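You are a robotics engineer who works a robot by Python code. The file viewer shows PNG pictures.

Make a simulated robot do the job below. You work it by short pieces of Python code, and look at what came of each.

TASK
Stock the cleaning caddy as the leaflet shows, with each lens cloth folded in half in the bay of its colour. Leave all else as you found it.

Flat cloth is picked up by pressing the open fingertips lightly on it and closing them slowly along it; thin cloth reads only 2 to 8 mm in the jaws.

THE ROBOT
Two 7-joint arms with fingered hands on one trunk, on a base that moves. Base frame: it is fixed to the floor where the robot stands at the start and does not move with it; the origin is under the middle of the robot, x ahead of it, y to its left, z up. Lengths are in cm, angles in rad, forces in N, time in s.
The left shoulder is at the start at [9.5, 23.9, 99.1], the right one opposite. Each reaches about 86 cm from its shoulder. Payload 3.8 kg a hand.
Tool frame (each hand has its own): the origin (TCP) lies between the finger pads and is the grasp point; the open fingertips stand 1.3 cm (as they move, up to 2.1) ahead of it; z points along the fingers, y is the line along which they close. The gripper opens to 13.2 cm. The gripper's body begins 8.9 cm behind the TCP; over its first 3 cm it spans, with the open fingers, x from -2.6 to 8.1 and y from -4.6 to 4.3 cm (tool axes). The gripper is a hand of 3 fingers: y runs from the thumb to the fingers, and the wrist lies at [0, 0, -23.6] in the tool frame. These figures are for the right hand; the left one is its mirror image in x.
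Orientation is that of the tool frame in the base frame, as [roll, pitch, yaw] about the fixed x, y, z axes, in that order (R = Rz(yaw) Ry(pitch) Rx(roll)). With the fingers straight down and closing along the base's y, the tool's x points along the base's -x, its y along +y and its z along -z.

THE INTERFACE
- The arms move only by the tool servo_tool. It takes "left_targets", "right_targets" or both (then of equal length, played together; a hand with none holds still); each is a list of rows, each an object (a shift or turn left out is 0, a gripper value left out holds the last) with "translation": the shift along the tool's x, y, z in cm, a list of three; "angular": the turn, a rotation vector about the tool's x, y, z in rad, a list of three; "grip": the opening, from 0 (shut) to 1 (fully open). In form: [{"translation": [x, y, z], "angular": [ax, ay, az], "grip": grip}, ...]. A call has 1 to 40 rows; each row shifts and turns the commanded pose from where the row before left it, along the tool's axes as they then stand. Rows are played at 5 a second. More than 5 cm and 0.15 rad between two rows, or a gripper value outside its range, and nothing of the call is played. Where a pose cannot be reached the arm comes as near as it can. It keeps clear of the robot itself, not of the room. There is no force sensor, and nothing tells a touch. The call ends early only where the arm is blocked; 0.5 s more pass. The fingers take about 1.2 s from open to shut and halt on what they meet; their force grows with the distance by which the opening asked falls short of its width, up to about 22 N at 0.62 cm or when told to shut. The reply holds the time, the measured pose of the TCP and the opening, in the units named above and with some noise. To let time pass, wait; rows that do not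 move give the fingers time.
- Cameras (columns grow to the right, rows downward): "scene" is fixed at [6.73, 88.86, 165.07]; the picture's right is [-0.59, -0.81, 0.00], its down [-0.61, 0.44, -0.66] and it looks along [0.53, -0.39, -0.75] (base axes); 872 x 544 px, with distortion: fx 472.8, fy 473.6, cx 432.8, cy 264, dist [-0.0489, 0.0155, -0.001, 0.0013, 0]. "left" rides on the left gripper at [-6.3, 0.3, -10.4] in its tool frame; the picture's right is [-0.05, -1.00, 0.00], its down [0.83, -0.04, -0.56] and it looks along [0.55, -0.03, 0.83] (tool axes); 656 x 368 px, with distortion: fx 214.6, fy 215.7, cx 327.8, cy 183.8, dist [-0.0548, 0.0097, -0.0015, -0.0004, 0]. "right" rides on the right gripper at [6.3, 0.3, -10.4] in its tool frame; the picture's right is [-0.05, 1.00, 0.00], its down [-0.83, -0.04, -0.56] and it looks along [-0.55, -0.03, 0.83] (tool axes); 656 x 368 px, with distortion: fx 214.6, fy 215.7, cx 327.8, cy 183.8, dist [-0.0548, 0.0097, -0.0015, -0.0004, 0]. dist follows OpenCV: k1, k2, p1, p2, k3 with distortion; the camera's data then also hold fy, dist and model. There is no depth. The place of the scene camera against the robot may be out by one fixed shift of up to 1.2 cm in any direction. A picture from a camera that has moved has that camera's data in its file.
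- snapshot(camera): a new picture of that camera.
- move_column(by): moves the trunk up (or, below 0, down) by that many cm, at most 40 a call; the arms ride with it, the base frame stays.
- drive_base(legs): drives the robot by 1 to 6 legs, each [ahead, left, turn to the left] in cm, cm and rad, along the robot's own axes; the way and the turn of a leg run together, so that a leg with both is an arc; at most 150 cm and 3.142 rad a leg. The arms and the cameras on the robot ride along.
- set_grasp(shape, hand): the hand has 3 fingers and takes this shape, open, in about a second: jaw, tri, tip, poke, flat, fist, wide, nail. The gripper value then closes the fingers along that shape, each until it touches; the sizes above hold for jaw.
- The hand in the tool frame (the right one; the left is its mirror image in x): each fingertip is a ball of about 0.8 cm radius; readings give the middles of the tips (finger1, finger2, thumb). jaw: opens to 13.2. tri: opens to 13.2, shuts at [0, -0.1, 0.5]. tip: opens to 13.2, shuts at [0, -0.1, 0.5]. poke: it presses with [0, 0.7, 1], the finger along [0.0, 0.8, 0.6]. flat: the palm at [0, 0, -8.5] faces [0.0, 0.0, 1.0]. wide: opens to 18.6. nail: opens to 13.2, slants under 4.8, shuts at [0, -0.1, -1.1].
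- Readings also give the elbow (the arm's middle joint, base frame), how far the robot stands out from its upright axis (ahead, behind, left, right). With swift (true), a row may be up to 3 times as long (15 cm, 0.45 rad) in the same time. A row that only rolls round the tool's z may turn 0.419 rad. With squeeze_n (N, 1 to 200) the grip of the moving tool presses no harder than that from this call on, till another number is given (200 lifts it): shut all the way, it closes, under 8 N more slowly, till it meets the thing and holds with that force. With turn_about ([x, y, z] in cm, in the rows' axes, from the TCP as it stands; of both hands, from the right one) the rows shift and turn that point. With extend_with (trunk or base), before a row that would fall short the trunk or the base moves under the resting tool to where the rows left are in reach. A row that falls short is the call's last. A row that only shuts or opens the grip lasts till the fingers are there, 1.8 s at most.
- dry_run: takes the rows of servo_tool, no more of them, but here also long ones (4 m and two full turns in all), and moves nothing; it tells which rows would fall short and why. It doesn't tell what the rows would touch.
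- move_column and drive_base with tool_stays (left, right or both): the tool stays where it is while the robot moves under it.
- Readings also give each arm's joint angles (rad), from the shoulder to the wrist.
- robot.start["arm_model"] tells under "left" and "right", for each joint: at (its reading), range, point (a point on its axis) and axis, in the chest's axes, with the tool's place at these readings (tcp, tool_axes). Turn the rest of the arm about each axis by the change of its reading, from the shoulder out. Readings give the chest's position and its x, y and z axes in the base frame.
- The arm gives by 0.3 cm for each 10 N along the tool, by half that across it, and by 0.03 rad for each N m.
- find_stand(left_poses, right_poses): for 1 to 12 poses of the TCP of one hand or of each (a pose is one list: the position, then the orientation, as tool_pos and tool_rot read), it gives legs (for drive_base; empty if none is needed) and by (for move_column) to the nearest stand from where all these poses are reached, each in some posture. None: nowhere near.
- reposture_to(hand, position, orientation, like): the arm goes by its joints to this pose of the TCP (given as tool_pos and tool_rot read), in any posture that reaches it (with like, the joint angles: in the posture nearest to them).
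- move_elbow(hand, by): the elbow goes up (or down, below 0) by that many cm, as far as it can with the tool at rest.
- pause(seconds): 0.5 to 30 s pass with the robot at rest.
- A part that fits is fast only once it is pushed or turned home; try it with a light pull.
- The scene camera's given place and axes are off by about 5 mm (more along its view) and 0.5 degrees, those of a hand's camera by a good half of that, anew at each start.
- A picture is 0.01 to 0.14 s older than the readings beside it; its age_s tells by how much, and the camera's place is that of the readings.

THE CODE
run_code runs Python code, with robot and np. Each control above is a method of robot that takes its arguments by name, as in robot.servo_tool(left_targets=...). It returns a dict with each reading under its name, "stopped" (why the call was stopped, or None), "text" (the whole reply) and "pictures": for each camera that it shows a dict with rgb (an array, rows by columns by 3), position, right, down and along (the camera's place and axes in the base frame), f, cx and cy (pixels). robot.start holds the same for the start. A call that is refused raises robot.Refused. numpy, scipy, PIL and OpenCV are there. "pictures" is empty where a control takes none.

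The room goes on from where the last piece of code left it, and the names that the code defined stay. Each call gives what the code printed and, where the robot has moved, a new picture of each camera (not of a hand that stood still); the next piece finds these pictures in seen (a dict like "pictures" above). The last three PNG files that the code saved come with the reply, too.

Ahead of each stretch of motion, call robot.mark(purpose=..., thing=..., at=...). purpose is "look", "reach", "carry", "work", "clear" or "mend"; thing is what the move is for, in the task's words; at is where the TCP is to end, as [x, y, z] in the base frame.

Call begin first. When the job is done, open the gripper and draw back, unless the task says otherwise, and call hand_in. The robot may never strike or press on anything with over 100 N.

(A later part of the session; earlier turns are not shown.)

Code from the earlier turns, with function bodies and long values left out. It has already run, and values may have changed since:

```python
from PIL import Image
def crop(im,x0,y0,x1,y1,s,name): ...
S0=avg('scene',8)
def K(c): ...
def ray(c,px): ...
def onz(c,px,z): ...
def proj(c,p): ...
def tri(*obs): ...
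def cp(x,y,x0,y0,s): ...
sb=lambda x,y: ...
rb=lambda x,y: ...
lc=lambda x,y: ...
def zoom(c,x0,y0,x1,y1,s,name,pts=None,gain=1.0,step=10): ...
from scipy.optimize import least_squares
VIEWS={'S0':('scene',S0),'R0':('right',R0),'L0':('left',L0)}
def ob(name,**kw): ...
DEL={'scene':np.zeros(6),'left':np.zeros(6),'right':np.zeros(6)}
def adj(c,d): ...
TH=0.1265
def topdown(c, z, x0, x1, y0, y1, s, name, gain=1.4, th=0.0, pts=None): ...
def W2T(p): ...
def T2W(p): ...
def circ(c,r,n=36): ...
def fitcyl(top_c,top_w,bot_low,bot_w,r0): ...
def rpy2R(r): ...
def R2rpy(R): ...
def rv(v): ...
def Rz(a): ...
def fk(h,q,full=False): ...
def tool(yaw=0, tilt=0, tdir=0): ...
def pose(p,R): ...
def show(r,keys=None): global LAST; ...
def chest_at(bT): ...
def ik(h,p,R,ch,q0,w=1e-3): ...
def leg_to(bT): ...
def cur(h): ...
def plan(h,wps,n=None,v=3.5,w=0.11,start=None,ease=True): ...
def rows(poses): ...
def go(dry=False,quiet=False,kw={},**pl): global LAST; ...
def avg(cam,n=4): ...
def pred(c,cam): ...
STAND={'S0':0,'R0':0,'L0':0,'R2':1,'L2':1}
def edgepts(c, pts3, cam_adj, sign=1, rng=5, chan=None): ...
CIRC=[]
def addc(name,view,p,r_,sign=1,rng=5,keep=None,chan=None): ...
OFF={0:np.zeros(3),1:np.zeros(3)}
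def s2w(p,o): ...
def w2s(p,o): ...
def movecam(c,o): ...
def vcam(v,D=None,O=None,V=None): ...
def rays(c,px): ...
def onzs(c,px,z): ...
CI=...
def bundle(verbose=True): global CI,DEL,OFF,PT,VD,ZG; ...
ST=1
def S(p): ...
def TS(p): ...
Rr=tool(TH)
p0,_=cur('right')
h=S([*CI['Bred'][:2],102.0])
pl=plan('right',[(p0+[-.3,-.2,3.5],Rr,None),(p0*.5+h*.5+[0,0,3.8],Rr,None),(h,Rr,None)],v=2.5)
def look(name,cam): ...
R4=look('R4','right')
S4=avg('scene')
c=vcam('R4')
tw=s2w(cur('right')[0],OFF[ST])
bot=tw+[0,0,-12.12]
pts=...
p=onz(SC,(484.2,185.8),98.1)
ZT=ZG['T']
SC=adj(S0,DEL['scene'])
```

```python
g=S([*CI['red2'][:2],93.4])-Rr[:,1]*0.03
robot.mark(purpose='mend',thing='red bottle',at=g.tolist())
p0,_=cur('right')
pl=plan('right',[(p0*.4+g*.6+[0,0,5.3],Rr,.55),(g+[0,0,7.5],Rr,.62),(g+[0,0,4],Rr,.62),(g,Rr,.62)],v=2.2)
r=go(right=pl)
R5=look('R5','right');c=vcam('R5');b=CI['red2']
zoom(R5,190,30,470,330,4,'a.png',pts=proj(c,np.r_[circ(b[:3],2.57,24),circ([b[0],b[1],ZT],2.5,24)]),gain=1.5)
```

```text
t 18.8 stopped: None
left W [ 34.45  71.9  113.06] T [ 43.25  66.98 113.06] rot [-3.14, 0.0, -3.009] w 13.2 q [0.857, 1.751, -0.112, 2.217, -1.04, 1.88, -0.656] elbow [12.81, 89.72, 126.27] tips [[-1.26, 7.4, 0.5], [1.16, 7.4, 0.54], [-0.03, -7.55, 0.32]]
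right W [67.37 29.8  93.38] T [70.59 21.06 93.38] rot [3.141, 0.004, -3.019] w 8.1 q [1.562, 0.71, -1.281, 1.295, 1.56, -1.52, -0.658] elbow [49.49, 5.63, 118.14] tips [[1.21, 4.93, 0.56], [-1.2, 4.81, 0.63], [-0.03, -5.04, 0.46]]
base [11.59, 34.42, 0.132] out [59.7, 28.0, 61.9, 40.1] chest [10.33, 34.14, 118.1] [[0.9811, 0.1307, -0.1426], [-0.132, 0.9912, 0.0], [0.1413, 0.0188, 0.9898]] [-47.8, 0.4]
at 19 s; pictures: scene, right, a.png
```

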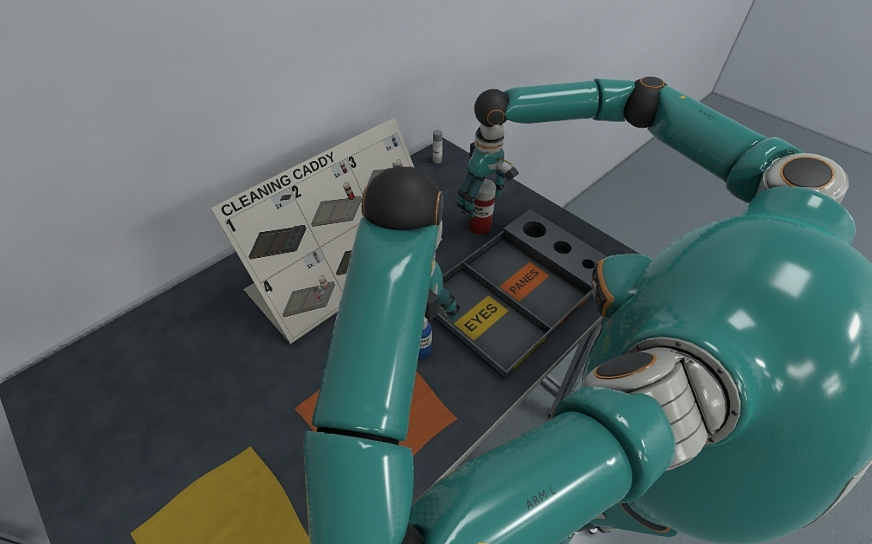

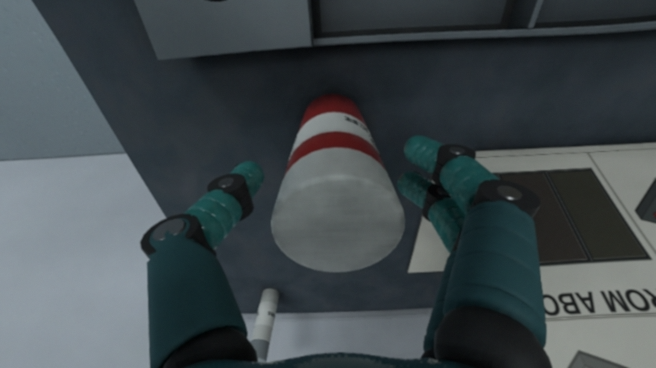

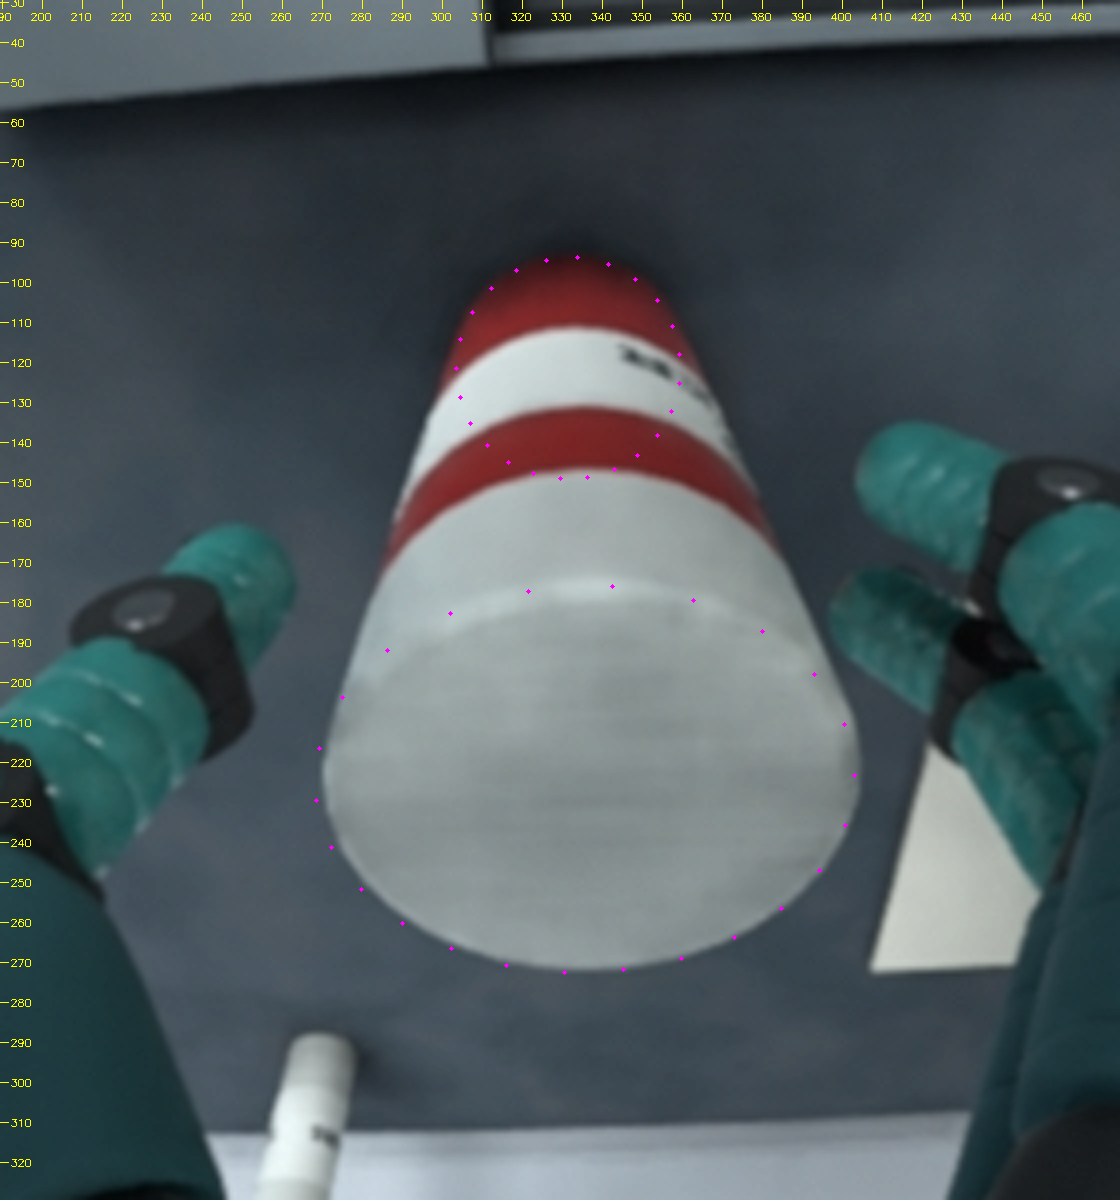

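```python
p0,R0_=cur('right')
r=go(right=[(p0,R0_,.62),(p0,R0_,.5),(p0,R0_,0.0)],kw=dict(squeeze_n=200))
Ra=avg('right',2)
p0,R0_=cur('right')
robot.mark(purpose='carry',thing='red bottle',at=[*S(CI['Bred'][:3])[:2],94.2])
if 4<r['right_width']<5.3:
    r=go(right=plan('right',[(p0+[0,0,4.8],Rr,None)],v=1.3))
Rb=avg('right',2)
Image.fromarray(np.hstack([zoom(Ra,230,60,440,300,3,None,gain=1.4),zoom(Rb,230,60,440,300,3,None,gain=1.4)])).save('a.png')
```

```text
t 21.0 stopped: None
left W [ 34.46  71.89 113.05] T [ 43.25  66.97 113.05] rot [-3.14, 0.0, -3.009] w 13.2 q [0.857, 1.749, -0.112, 2.217, -1.04, 1.88, -0.656] elbow [12.85, 89.91, 126.51] tips [[-1.26, 7.4, 0.5], [1.16, 7.4, 0.54], [-0.03, -7.55, 0.32]]
right W [67.37 29.78 93.38] T [70.59 21.04 93.38] rot [3.139, 0.004, -3.019] w 4.5 q [1.562, 0.712, -1.281, 1.297, 1.56, -1.518, -0.658] elbow [49.49, 5.63, 118.14] tips [[1.19, 3.18, 0.47], [-1.19, 2.98, 0.45], [-0.03, -3.0, 0.35]]
base [11.6, 34.42, 0.132] out [59.7, 28.0, 61.9, 40.2] chest [10.33, 34.14, 118.1] [[0.9811, 0.1307, -0.1428], [-0.132, 0.9912, 0.0], [0.1415, 0.0188, 0.9898]] [-47.8, 0.4]
t 22.5 stopped: None
left W [ 34.46  71.9  113.05] T [ 43.26  66.98 113.05] rot [-3.14, 0.0, -3.009] w 13.2 q [0.857, 1.749, -0.112, 2.217, -1.04, 1.88, -0.654] elbow [12.85, 89.91, 126.51] tips [[-1.26, 7.4, 0.5], [1.16, 7.4, 0.54], [-0.03, -7.55, 0.32]]
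right W [67.49 29.79 98.42] T [70.71 21.04 98.42] rot [-3.136, -0.001, -3.022] w 4.44 q [1.628, 0.726, -1.241, 1.285, 1.602, -1.609, -0.663] elbow [49.73, 5.8, 120.82] tips [[1.19, 3.18, 0.47], [-1.19, 2.98, 0.45], [-0.03, -3.0, 0.35]]
base [11.59, 34.42, 0.132] out [59.8, 28.0, 61.9, 39.8] chest [10.34, 34.15, 118.1] [[0.9811, 0.1307, -0.1427], [-0.132, 0.9912, 0.0], [0.1415, 0.0189, 0.9898]] [-47.8, 0.4]
at 23 s; pictures: scene, right, a.png
```

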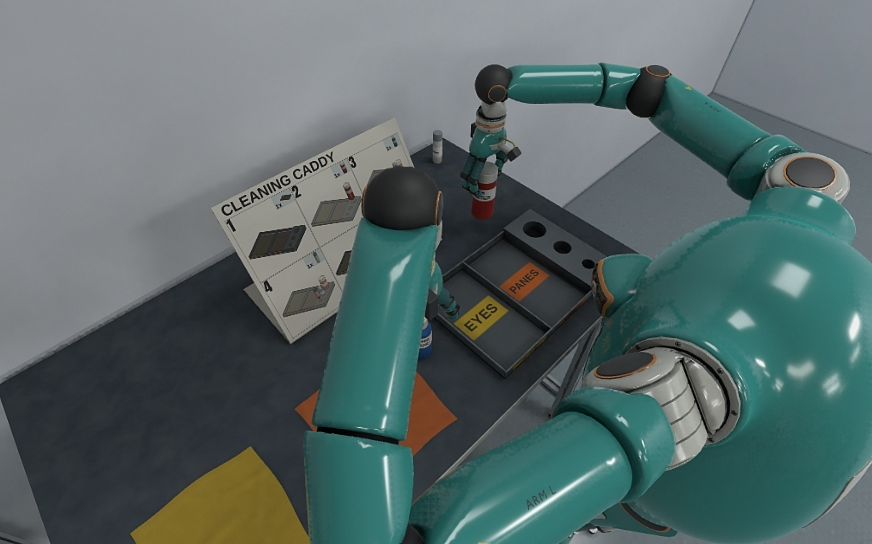

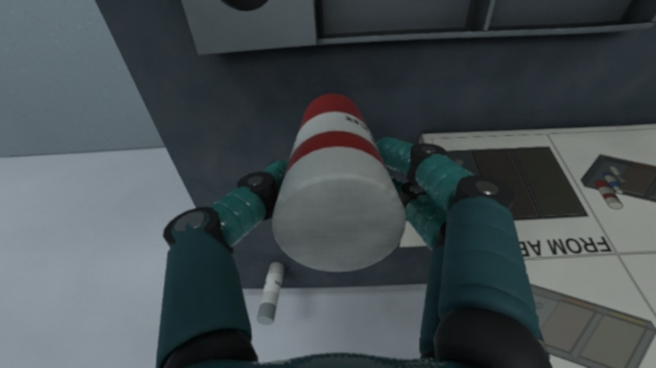

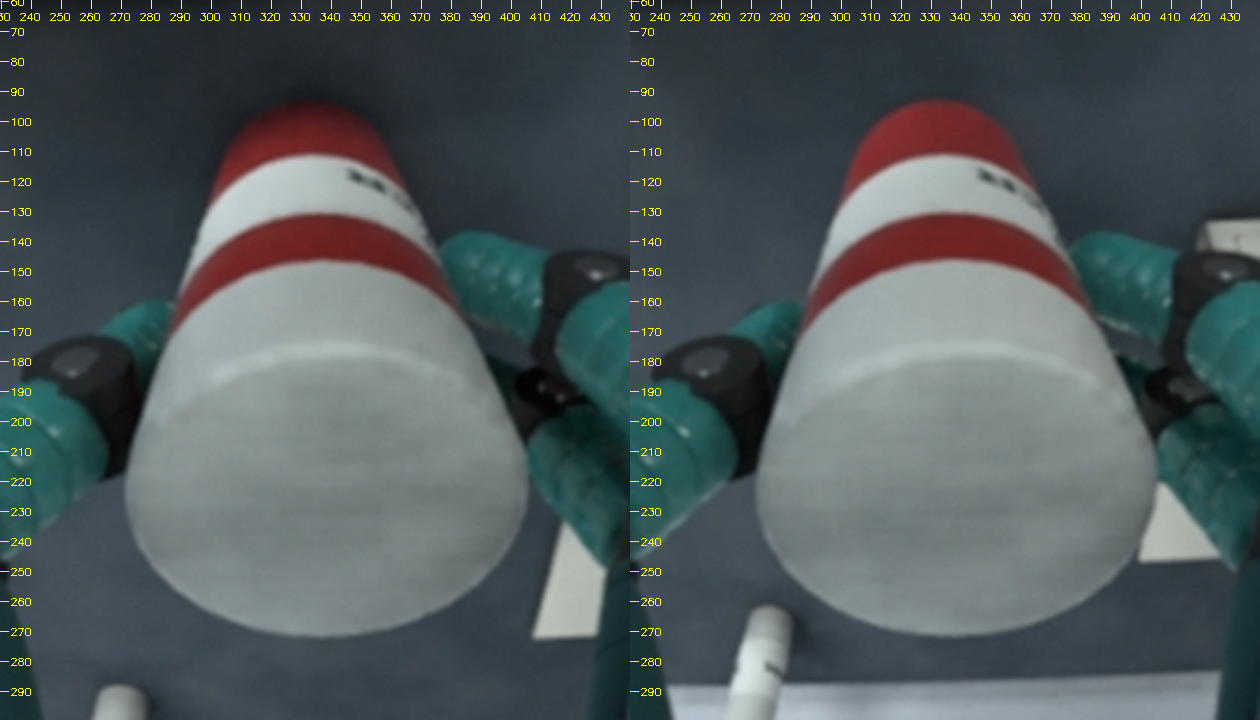

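```python
h=S([*CI['Bred'][:2],97.8])+np.array([0.12,0,0])
p0,_=cur('right')
r=go(right=plan('right',[(p0*.5+h*.5+[0,0,.4],Rr,None),(h,Rr,None)],v=2.2)); print('target',h)
R6=look('R6','right');S6=avg('scene');c=vcam('R6')
tw=s2w(cur('right')[0],OFF[ST]); bot=tw+[0,0,-8.5]
pts=np.r_[circ(CI['Bred'][:3],CI['Bred'][3],24),circ(CI['Bblue'][:3],CI['Bblue'][3],24),[PT['B1'],PT['B4'],PT['F7']]]
zoom(R6,250,0,420,200,6,'a.png',pts=proj(c,pts),gain=1.5)
zoom(S6,500,160,590,260,10,'b.png',pts=proj(SC,circ([*CI['Bred'][:2],bot[2]],2.5,24)),gain=1.5)
```

```text
t 24.6 stopped: None
left W [ 34.46  71.9  113.04] T [ 43.26  66.98 113.04] rot [-3.14, 0.0, -3.009] w 13.2 q [0.857, 1.751, -0.112, 2.217, -1.04, 1.88, -0.656] elbow [12.85, 89.91, 126.51] tips [[-1.26, 7.4, 0.5], [1.16, 7.4, 0.54], [-0.03, -7.55, 0.32]]
right W [56.95 22.33 97.59] T [59.31 14.97 97.59] rot [3.14, -0.004, -3.011] w 4.44 q [1.506, 1.08, -1.197, 1.899, 1.637, -1.566, -0.428] elbow [45.27, -5.19, 121.35] tips [[1.19, 3.18, 0.47], [-1.19, 2.98, 0.45], [-0.03, -3.0, 0.35]]
base [11.59, 34.42, 0.132] out [48.2, 28.0, 61.9, 50.1] chest [10.34, 34.15, 118.09] [[0.9811, 0.1307, -0.1431], [-0.132, 0.9912, 0.0], [0.1418, 0.0189, 0.9897]] [-47.8, 0.4]
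target [56.97 22.4  97.8 ]
at 25 s; pictures: scene, right, a.png, b.png
```

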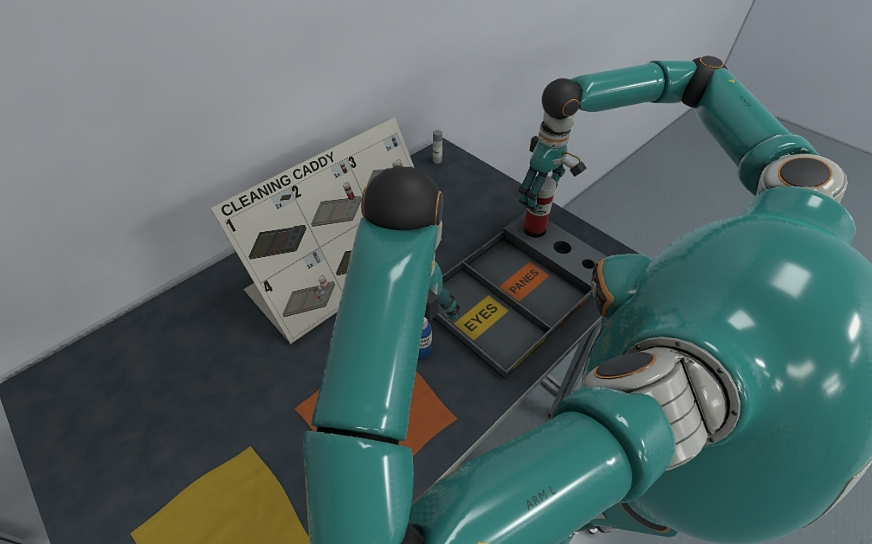

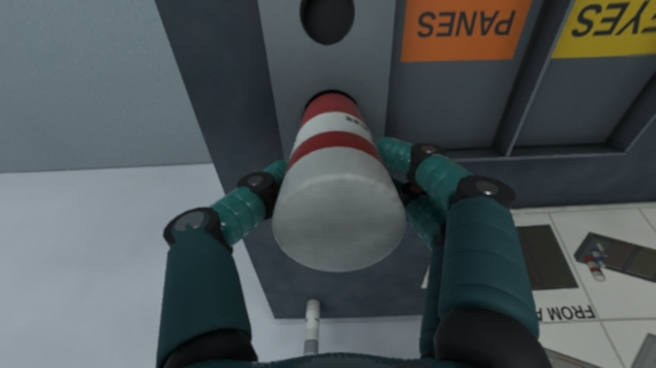

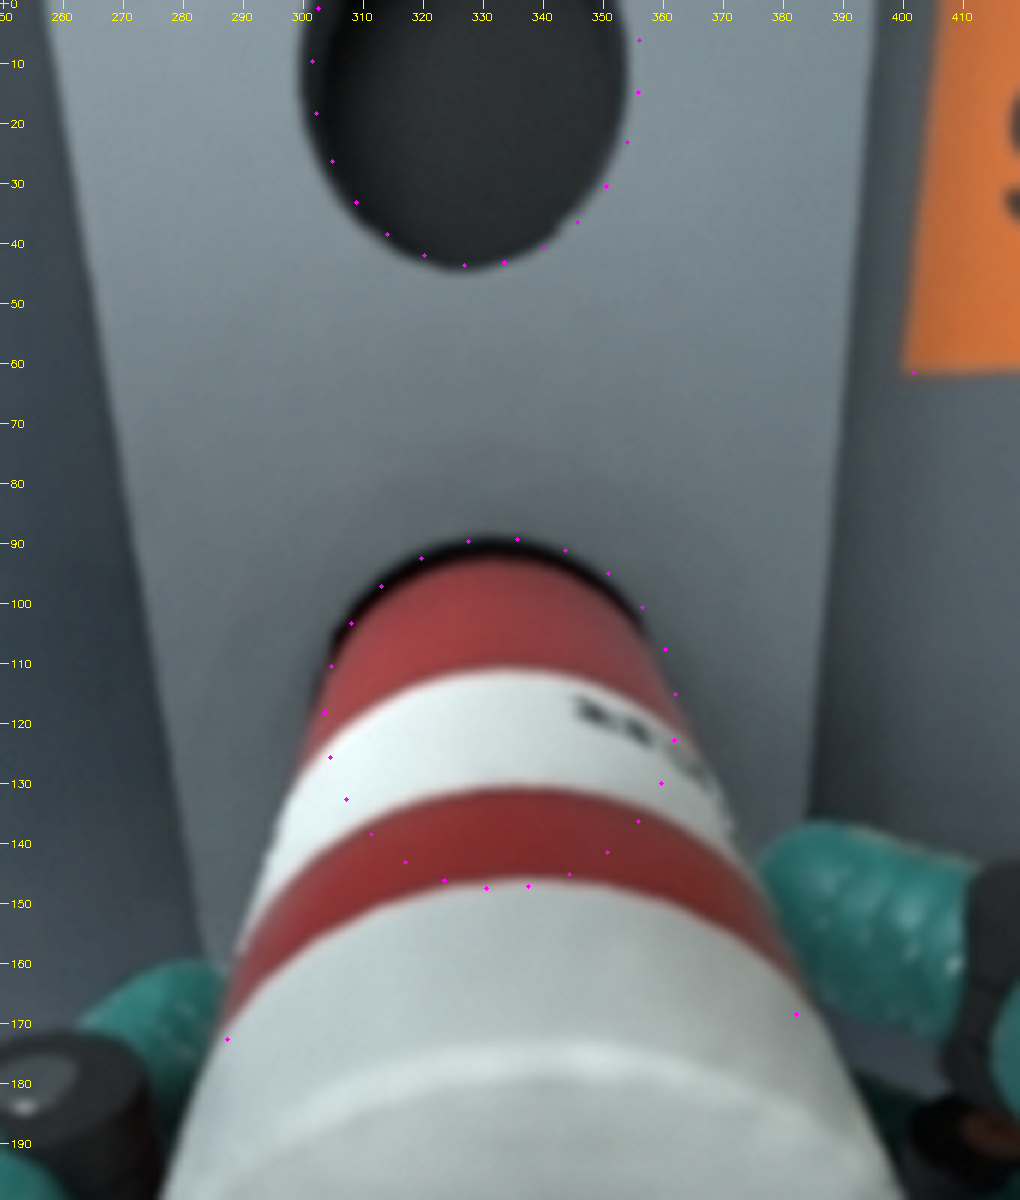

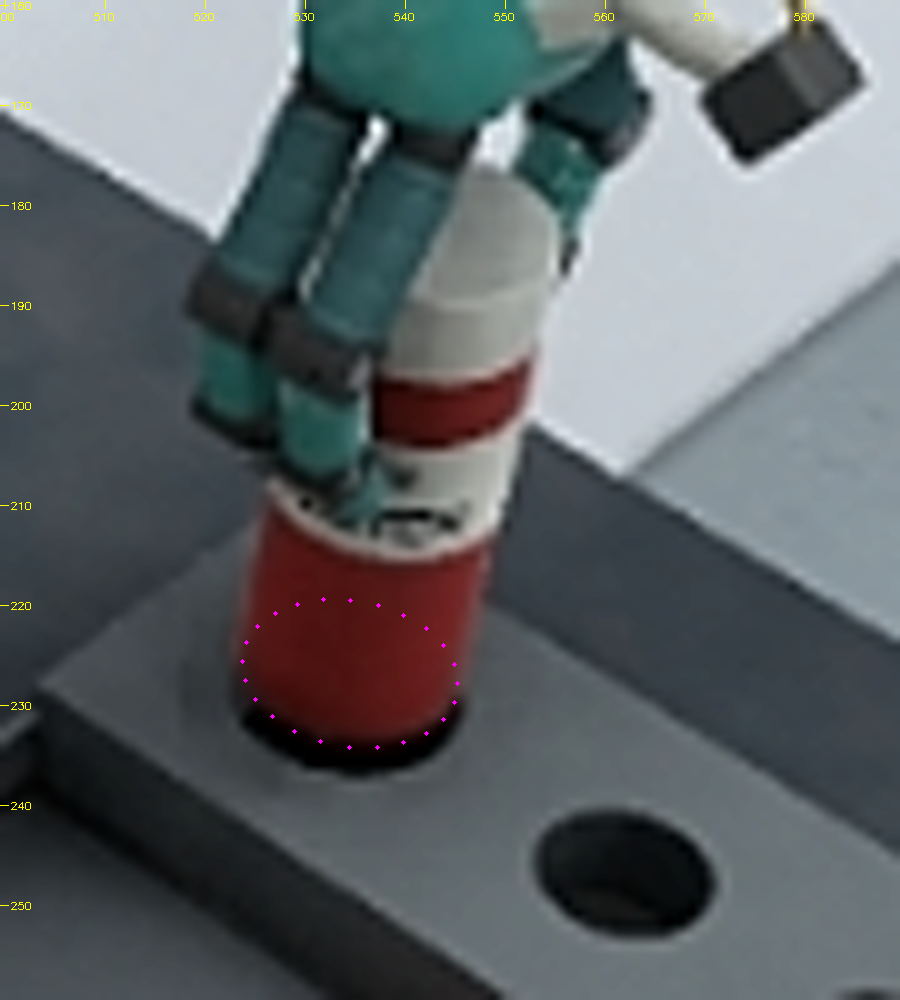

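```python
c4=vcam('R4'); rim=onz(c4,(329,135.5),ZG['B']); o,d=ray(c4,(328.7,127.5)); t=np.linalg.norm((rim-o)[:2])/np.linalg.norm(d[:2]); zb=(o+d*t)[2]; print('hole floor',zb)
zb=float(np.clip(zb,ZT+.3,ZT+1.0))
p0,R0_=cur('right'); tgt=p0+np.array([0.0,-0.03,0]); tgt[2]=93.38+(zb-ZT)-0.05; print(tgt)
r=go(right=plan('right',[(tgt,R0_,None)],n=7))
Ra=avg('right',2)
Image.fromarray(np.hstack([zoom(R6,230,60,440,300,3,None,gain=1.4),zoom(Ra,230,60,440,300,3,None,gain=1.4)])).save('a.png')
```

```text
hole floor 85.57461466513003
[56.95 22.3  94.03]
t 26.3 stopped: None
left W [ 34.47  71.88 113.05] T [ 43.26  66.96 113.05] rot [-3.14, 0.0, -3.009] w 13.2 q [0.857, 1.747, -0.113, 2.217, -1.042, 1.88, -0.654] elbow [12.85, 89.91, 126.51] tips [[-1.26, 7.4, 0.5], [1.16, 7.4, 0.54], [-0.03, -7.55, 0.32]]
right W [57.   22.28 94.08] T [59.36 14.91 94.08] rot [3.141, -0.006, -3.011] w 4.44 q [1.459, 1.063, -1.244, 1.897, 1.578, -1.503, -0.428] elbow [45.36, -5.29, 119.74] tips [[1.19, 3.18, 0.47], [-1.19, 2.98, 0.45], [-0.03, -3.0, 0.35]]
base [11.6, 34.42, 0.132] out [48.2, 28.0, 61.9, 50.2] chest [10.32, 34.13, 118.11] [[0.9812, 0.1307, -0.1417], [-0.132, 0.9912, 0.0001], [0.1405, 0.0186, 0.9899]] [-47.8, 0.4]
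at 26 s; pictures: scene, right, a.png
```

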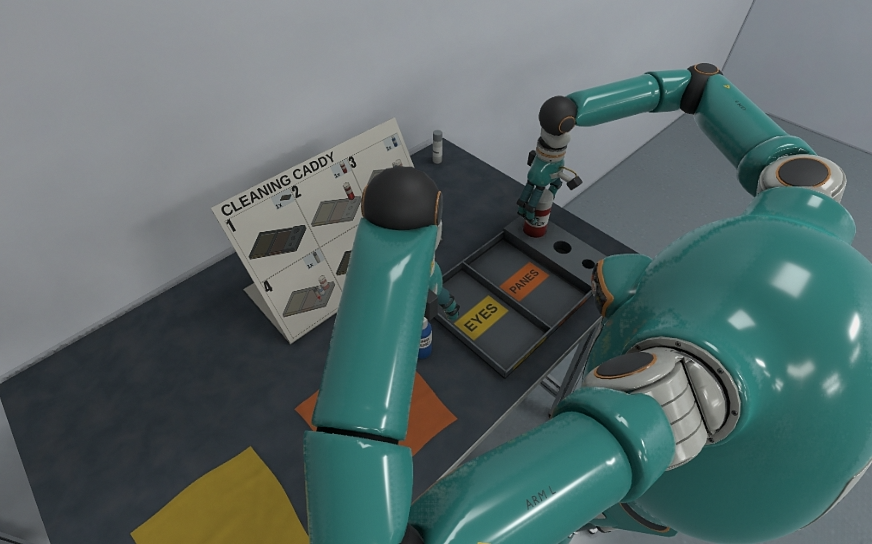

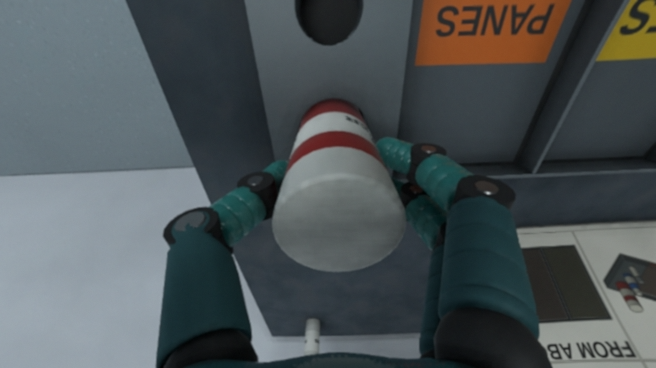

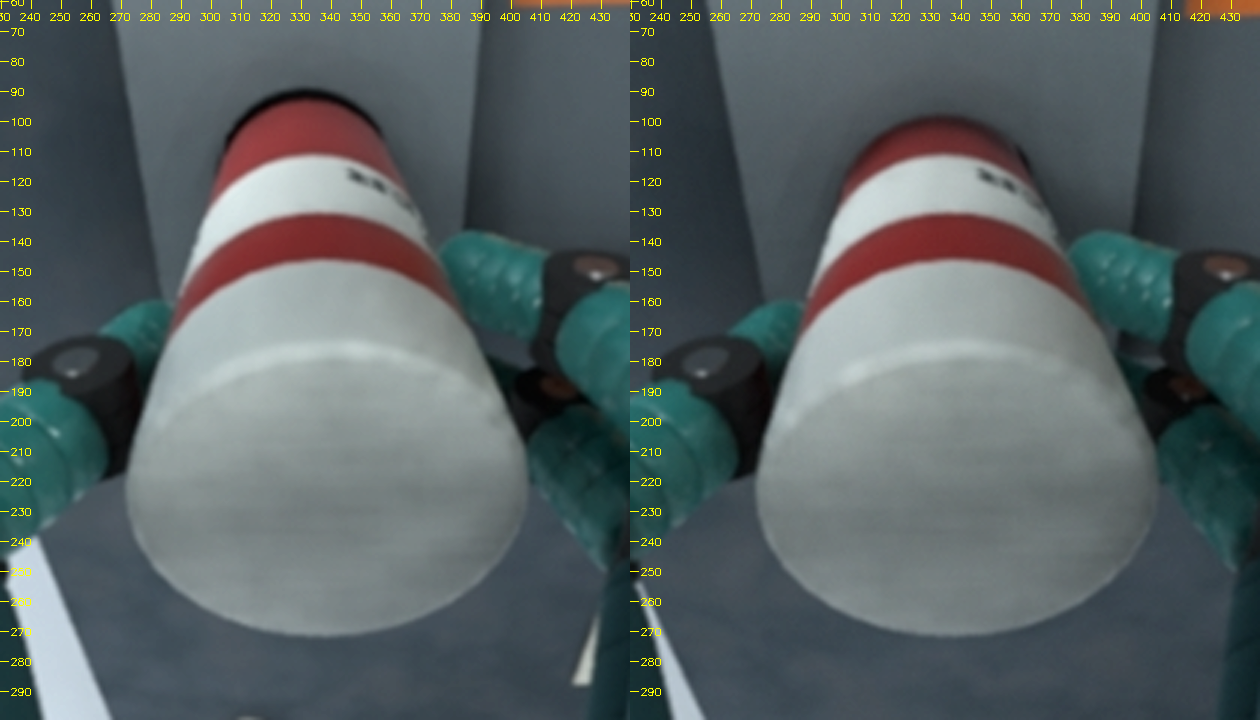

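```python
p0,R0_=cur('right'); p1=p0+[0,0.03,-.15]
robot.mark(purpose='clear',thing='red bottle',at=(p1+[0,0,8]).tolist())
r=go(right=[(p0,R0_,0.0),(p1,R0_,0.0),(p1,R0_,.55)],quiet=True); print(r['right_tool_pos'],r['right_width'])
gb=S([*CI['blue'][:2],91.6])-Rr[:,1]*0.08
robot.mark(purpose='reach',thing='blue bottle',at=gb.tolist())
p0,R0_=cur('right')
plr=plan('right',[(p0+[0,0,4.5],Rr,.55),(p0+[-.4,1.5,8.2],Rr,.55),(p0*.5+gb*.5+[0,0,9.3],Rr,.54),(gb+[0,-1.5,8.3],Rr,.52),(gb+[0,0,4.5],Rr,.52),(gb,Rr,.52)],v=3.6)
n=len(plr)-1
pll=plan('left',[(TS([47,81,111]),tool(TH),None)],n=n-6); pll+= [pll[-1]]*6
print(n); go(right=plr,left=pll,dry=True)
r=go(right=plr,left=pll)
R7=look('R7','right');c=vcam('R7');b=CI['blue']
zoom(R7,220,60,440,300,5,'a.png',pts=proj(c,np.r_[circ(b[:3],b[3],24),circ([b[0],b[1],ZT],1.85,24)]),gain=1.5)
```

```text
[56.93, 22.29, 93.99] 7.16
18
every row is in reach
left fingertips at the last pose, as now bent (base frame): [[36.8, 93.7, 110.6], [34.4, 93.4, 110.6], [37.5, 78.8, 110.7]]
right fingertips at the last pose, as now bent (base frame): [[45.6, 65.6, 91.2], [48.0, 65.9, 91.2], [48.0, 56.9, 91.2]]
t 31.7 stopped: None
left W [ 36.5   86.3  111.09] T [ 47.1   81.01 111.09] rot [-3.141, 0.001, -3.018] w 13.2 q [0.716, 2.114, -0.483, 1.873, -1.054, 1.552, -1.351] elbow [6.9, 86.15, 133.85] tips [[-1.26, 7.4, 0.5], [1.16, 7.4, 0.54], [-0.03, -7.55, 0.32]]
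right W [47.47 61.5  91.59] T [54.85 55.02 91.59] rot [3.138, 0.002, -3.008] w 6.85 q [1.798, -0.124, -1.356, 0.895, 1.587, -1.468, -0.202] elbow [42.56, 32.13, 118.23] tips [[1.17, 4.32, 0.42], [-1.14, 4.3, 0.5], [0.08, -4.27, 0.38]]
base [11.6, 34.42, 0.132] out [43.3, 28.0, 59.6, 32.2] chest [10.24, 34.08, 118.06] [[0.9817, 0.1308, -0.1381], [-0.132, 0.9912, 0.0], [0.1369, 0.0182, 0.9904]] [-47.8, 0.4]
at 32 s; pictures: scene, right, left, a.png
```

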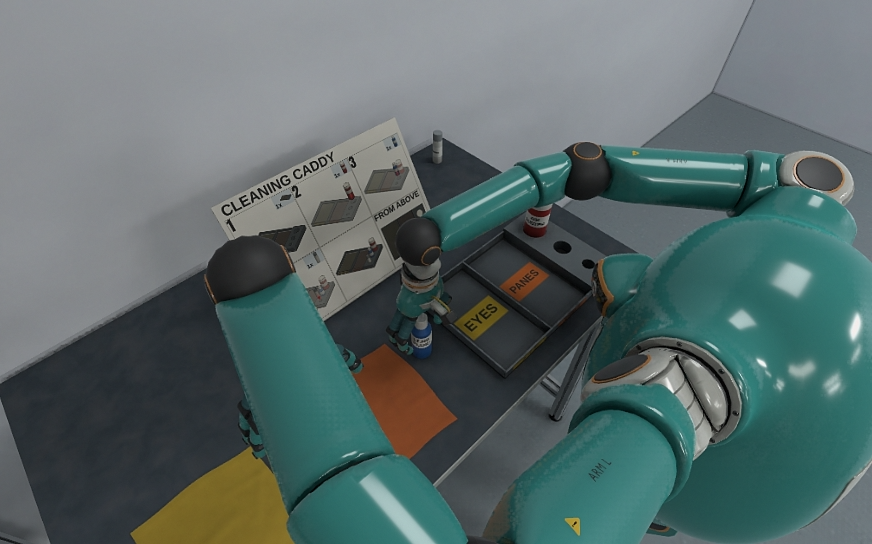

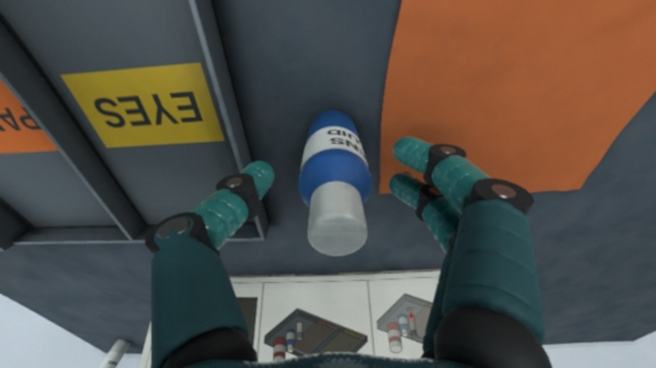

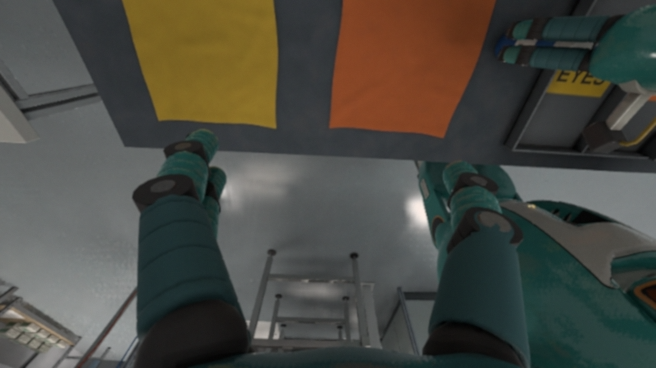

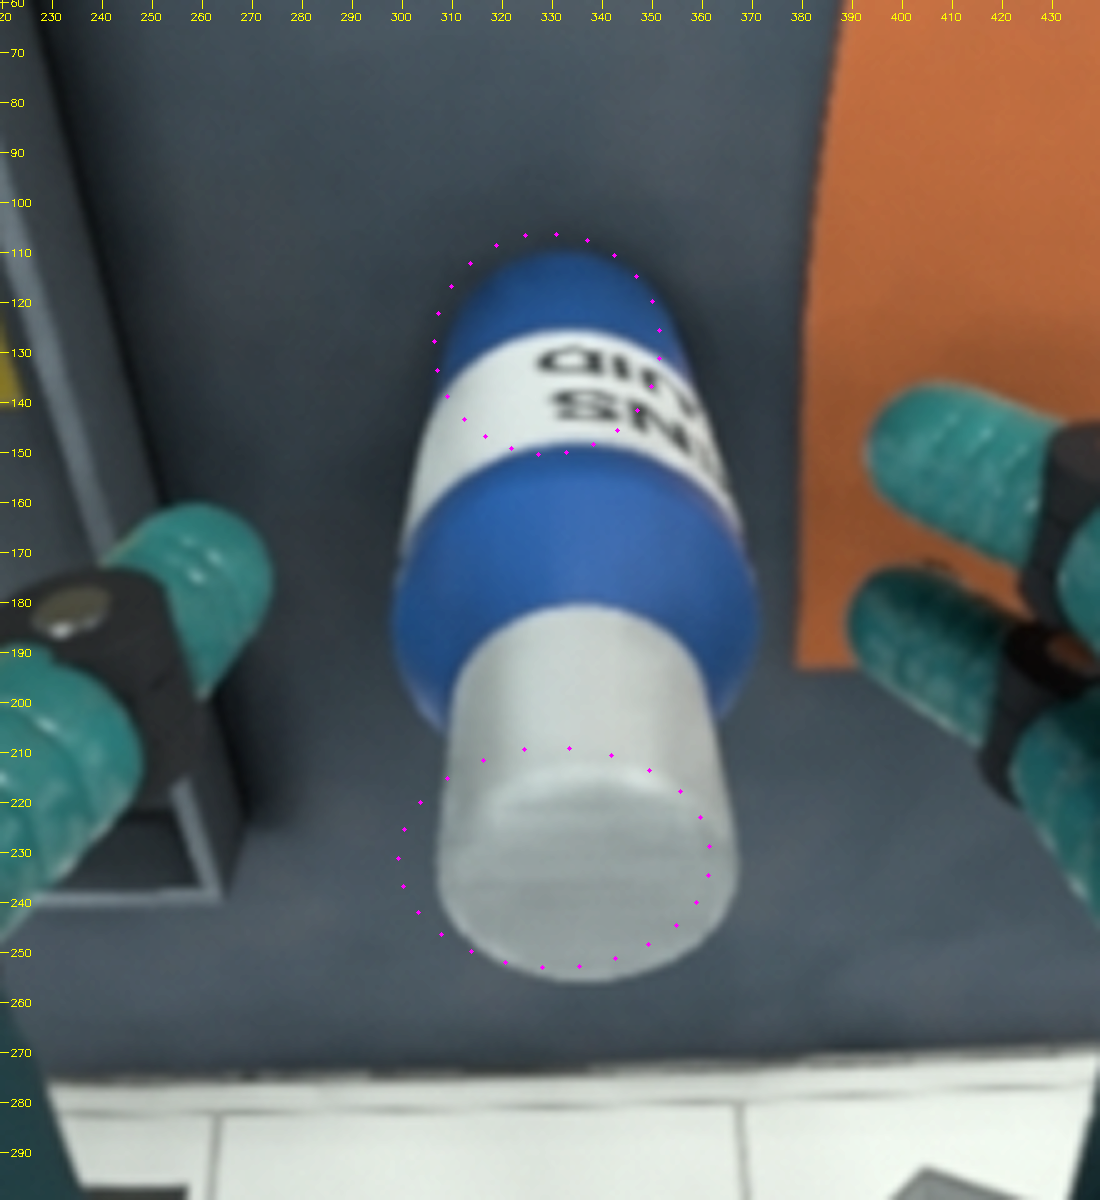

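```python
L7=look('L7','left')
zoom(R7,40,40,290,260,5,'a.png',pts=proj(c,[PT[n] for n in PT if n[0] in 'FW']),gain=1.5)
zoom(L7,100,0,560,180,3,'b.png',pts=proj(vcam('L7'),[PT[n] for n in ('O1','O2','W1')]),gain=1.5)
```

```text
at 32 s; pictures: a.png, b.png
```

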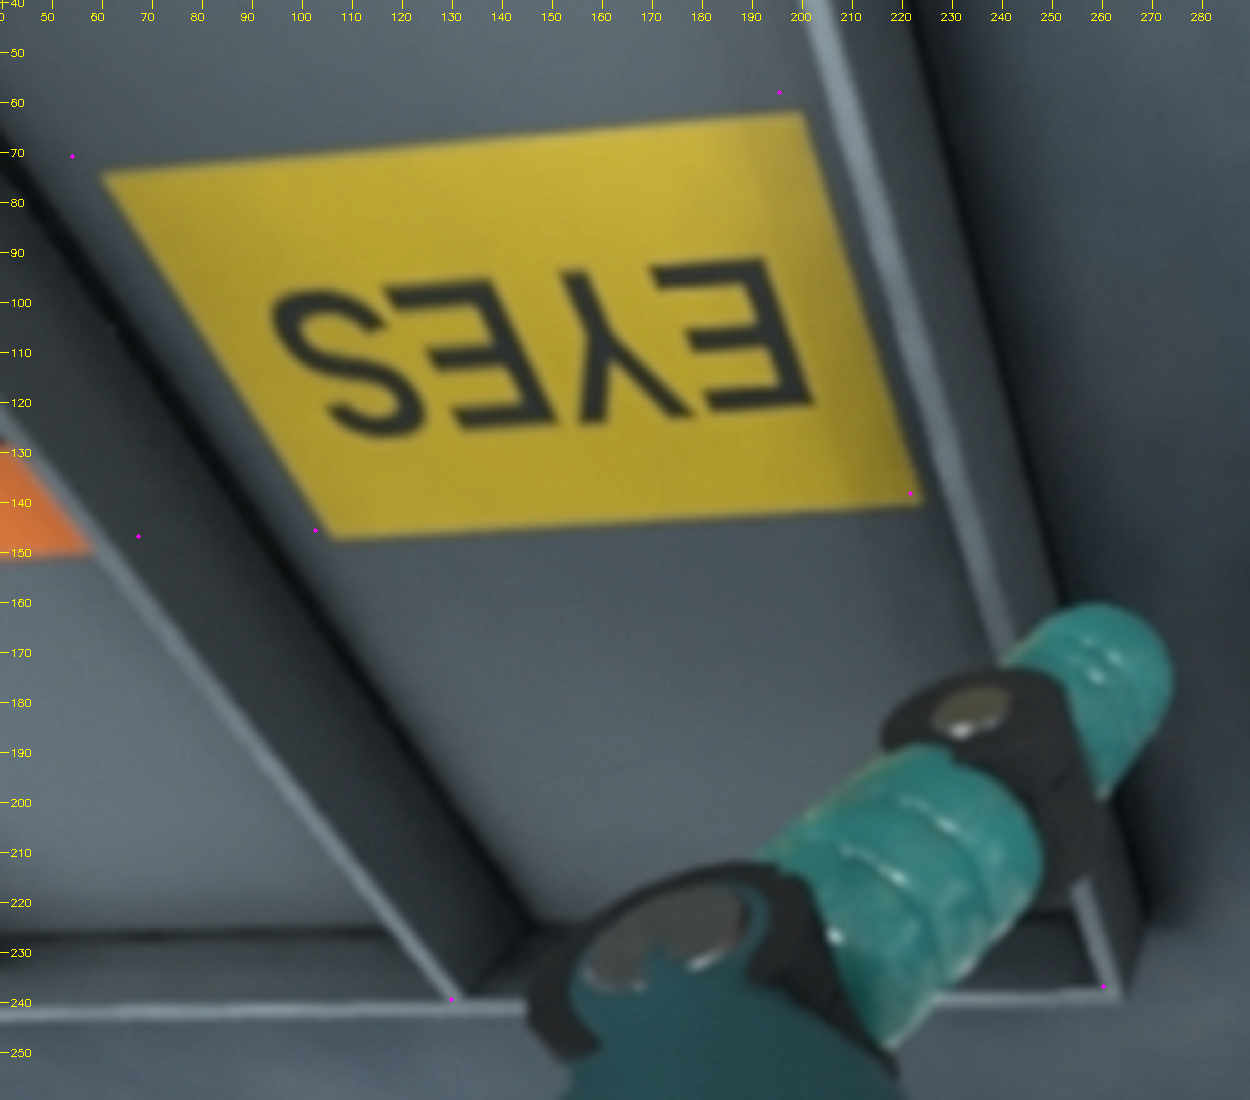

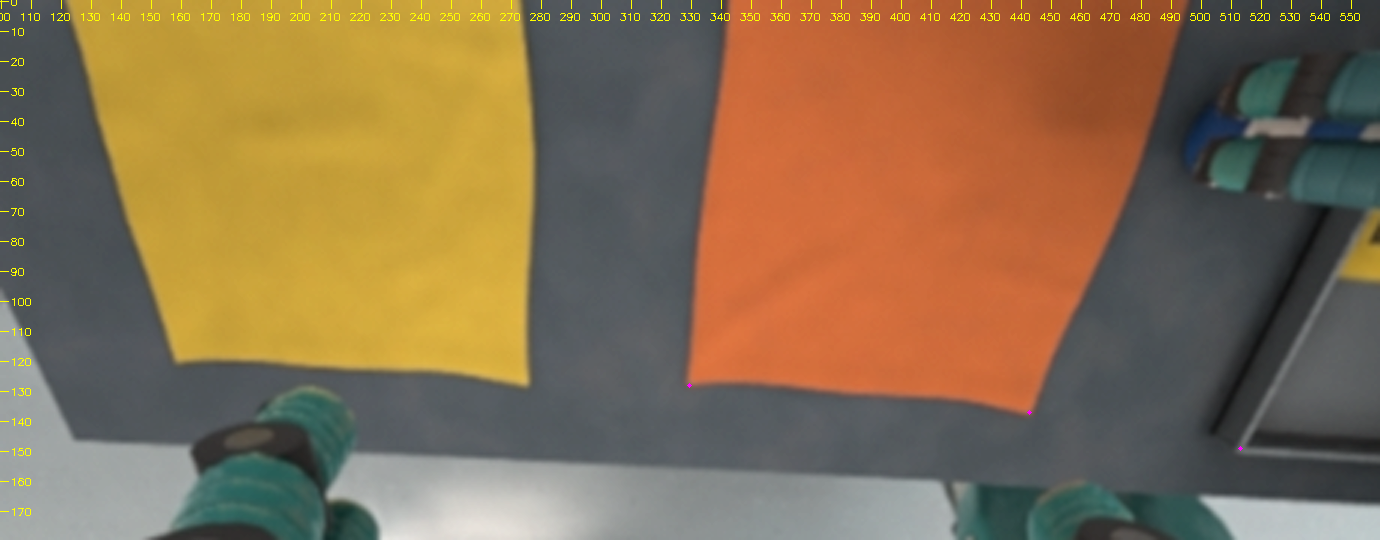

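```python
def cfit(q,r=None):
    if r is None:
        A=np.c_[2*q[:,:2],np.ones(len(q))];s=np.linalg.lstsq(A,(q[:,:2]**2).sum(1),rcond=None)[0];return s[:2],np.sqrt(s[2]+s[:2]@s[:2])
    s=least_squares(lambda x:np.linalg.norm(q[:,:2]-x,axis=1)-r,q[:,:2].mean(0)); return s.x,np.abs(s.fun).max()
cr=adj(R7,DEL['right'])
ct,rt=cfit(onzs(cr,[(307,233),(367.5,233),(337,255.9),(337,212.5),(315,249),(359,249)],96.16));print(ct,rt)
print('foot',onz(cr,(333,109.7),ZT)[:2]+1.85*np.array([np.cos(TH),np.sin(TH)]))
ob('F6',R7=(60,74.2));ob('F1',R7=(200.2,61.5));ob('F2',R7=(224.4,140.4));ob('F5',R7=(106.4,147.8));ob('W2',R7=(262.3,238.8));ob('W3',R7=(131.2,240.7))
ob('O1',L7=(443.6,137.7));ob('O2',L7=(329.2,127.9));ob('W1',L7=(513,149.2));ob('O3',R7=(378.8,193.4))
p0,R0_=cur('right')
g=np.r_[ct,91.6]-Rr[:,1]*0.12; print(g-p0)
r=go(right=[(p0,R0_,.52),(g,Rr,.46),(g,Rr,.38),(g,Rr,0.0)],quiet=True); print(r['right_tool_pos'],r['right_width'],r['right_fingertips'])
Ra=avg('right',2); zg=r['right_tool_pos'][2]
robot.mark(purpose='carry',thing='blue bottle',at=[*S(CI['Bblue'][:3])[:2],92.2])
p0,R0_=cur('right')
if 2.7<r['right_width']<4:
    r=go(right=plan('right',[(p0+[0,0,4.5],Rr,None)],v=1.5))
Rb=avg('right',2)
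Image.fromarray(np.hstack([zoom(Ra,230,60,440,300,3,None,gain=1.4),zoom(Rb,230,60,440,300,3,None,gain=1.4)])).save('a.png')
```

```text
[47.61 61.7 ] 1.1730179969620151
foot [47.7  61.84]
[0.16 0.08 0.01]
[47.66, 61.55, 91.49] 2.98 [[1.18, 2.39, 0.47], [-1.17, 2.09, 0.59], [-0.03, -2.55, 0.33]]
t 35.1 stopped: None
left W [ 36.51  86.3  111.1 ] T [ 47.11  81.   111.1 ] rot [-3.141, 0.001, -3.018] w 13.2 q [0.716, 2.114, -0.483, 1.873, -1.054, 1.552, -1.351] elbow [6.9, 86.15, 133.85] tips [[-1.26, 7.4, 0.5], [1.16, 7.4, 0.54], [-0.03, -7.55, 0.32]]
right W [47.52 61.52 96.15] T [54.9  55.03 96.15] rot [-3.137, -0.003, -3.017] w 2.97 q [1.868, -0.101, -1.288, 0.899, 1.618, -1.546, -0.195] elbow [42.49, 32.15, 120.78] tips [[1.17, 2.29, 0.5], [-1.21, 1.98, 0.47], [-0.03, -2.28, 0.39]]
base [11.59, 34.42, 0.132] out [43.4, 28.0, 59.6, 32.1] chest [10.24, 34.08, 118.06] [[0.9817, 0.1308, -0.1381], [-0.132, 0.9912, 0.0], [0.1369, 0.0182, 0.9904]] [-47.8, 0.4]
at 35 s; pictures: scene, right, a.png
```

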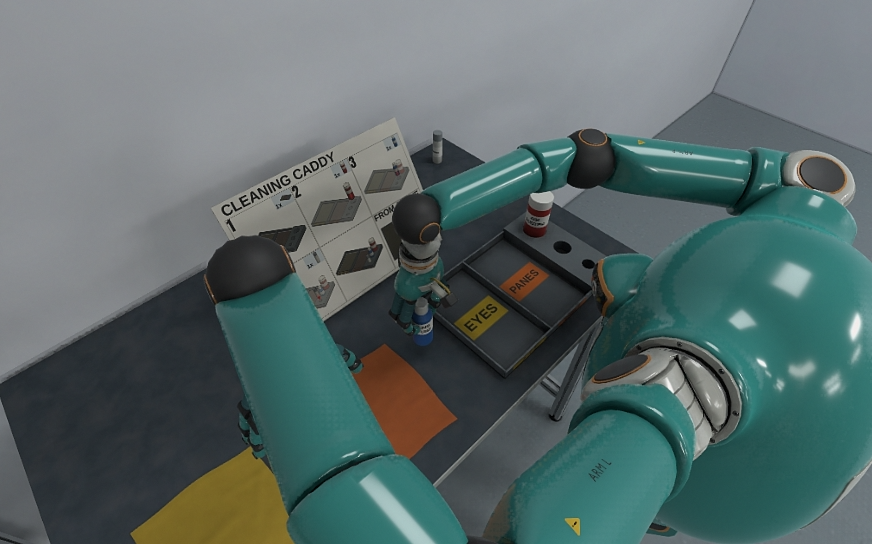

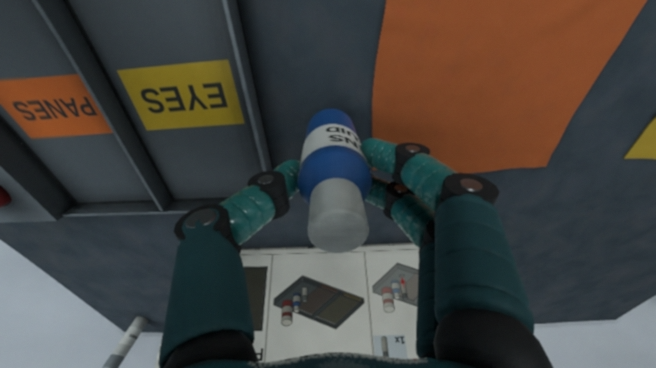

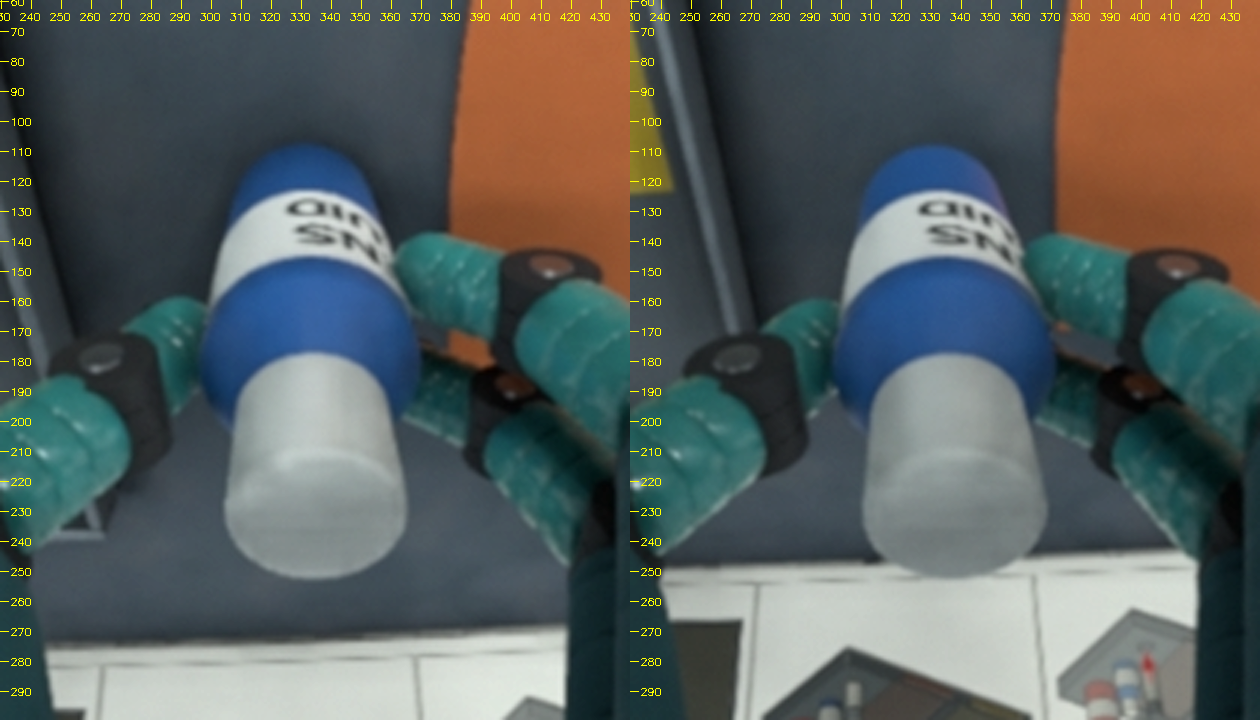

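```python
h=S([*CI['Bblue'][:2],95.85])+np.array([0.1,-0.1,0])
p0,_=cur('right')
r=go(right=plan('right',[(TS([52.5,38,97.2]),Rr,None),(TS([51.2,20,96.7]),Rr,None),(h,Rr,None)],v=3.4)); print('target',h)
R8=look('R8','right');S8=avg('scene');c=vcam('R8')
tw=s2w(cur('right')[0],OFF[ST]); bot=tw+[0,0,-6.62]
pts=np.r_[circ(CI['Btube'][:3],CI['Btube'][3],24),circ(CI['Bblue'][:3],CI['Bblue'][3],24)]
zoom(R8,270,0,400,170,7,'a.png',pts=proj(c,pts),gain=1.5)
zoom(S8,520,180,610,280,10,'b.png',pts=proj(SC,circ([*CI['Bblue'][:2],bot[2]],1.8,24)),gain=1.5)
```

```text
t 38.3 stopped: None
left W [ 36.5   86.29 111.11] T [ 47.09  81.   111.11] rot [-3.141, 0.001, -3.018] w 13.2 q [0.719, 2.117, -0.485, 1.873, -1.051, 1.55, -1.353] elbow [6.9, 86.15, 133.85] tips [[-1.26, 7.4, 0.5], [1.16, 7.4, 0.54], [-0.03, -7.55, 0.32]]
right W [49.08 21.32 95.99] T [51.38 14.96 95.99] rot [3.138, 0.004, -3.015] w 2.92 q [1.485, 1.19, -1.246, 2.218, 1.614, -1.482, -0.215] elbow [43.44, -8.29, 122.06] tips [[1.17, 2.29, 0.5], [-1.21, 1.98, 0.47], [-0.03, -2.28, 0.39]]
base [11.59, 34.42, 0.132] out [40.2, 28.0, 59.6, 53.0] chest [10.28, 34.07, 118.03] [[0.9814, 0.1308, -0.1403], [-0.1321, 0.9912, 0.0002], [0.1391, 0.0184, 0.9901]] [-47.8, 0.4]
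target [49.01 21.28 95.85]
at 38 s; pictures: scene, right, a.png, b.png
```

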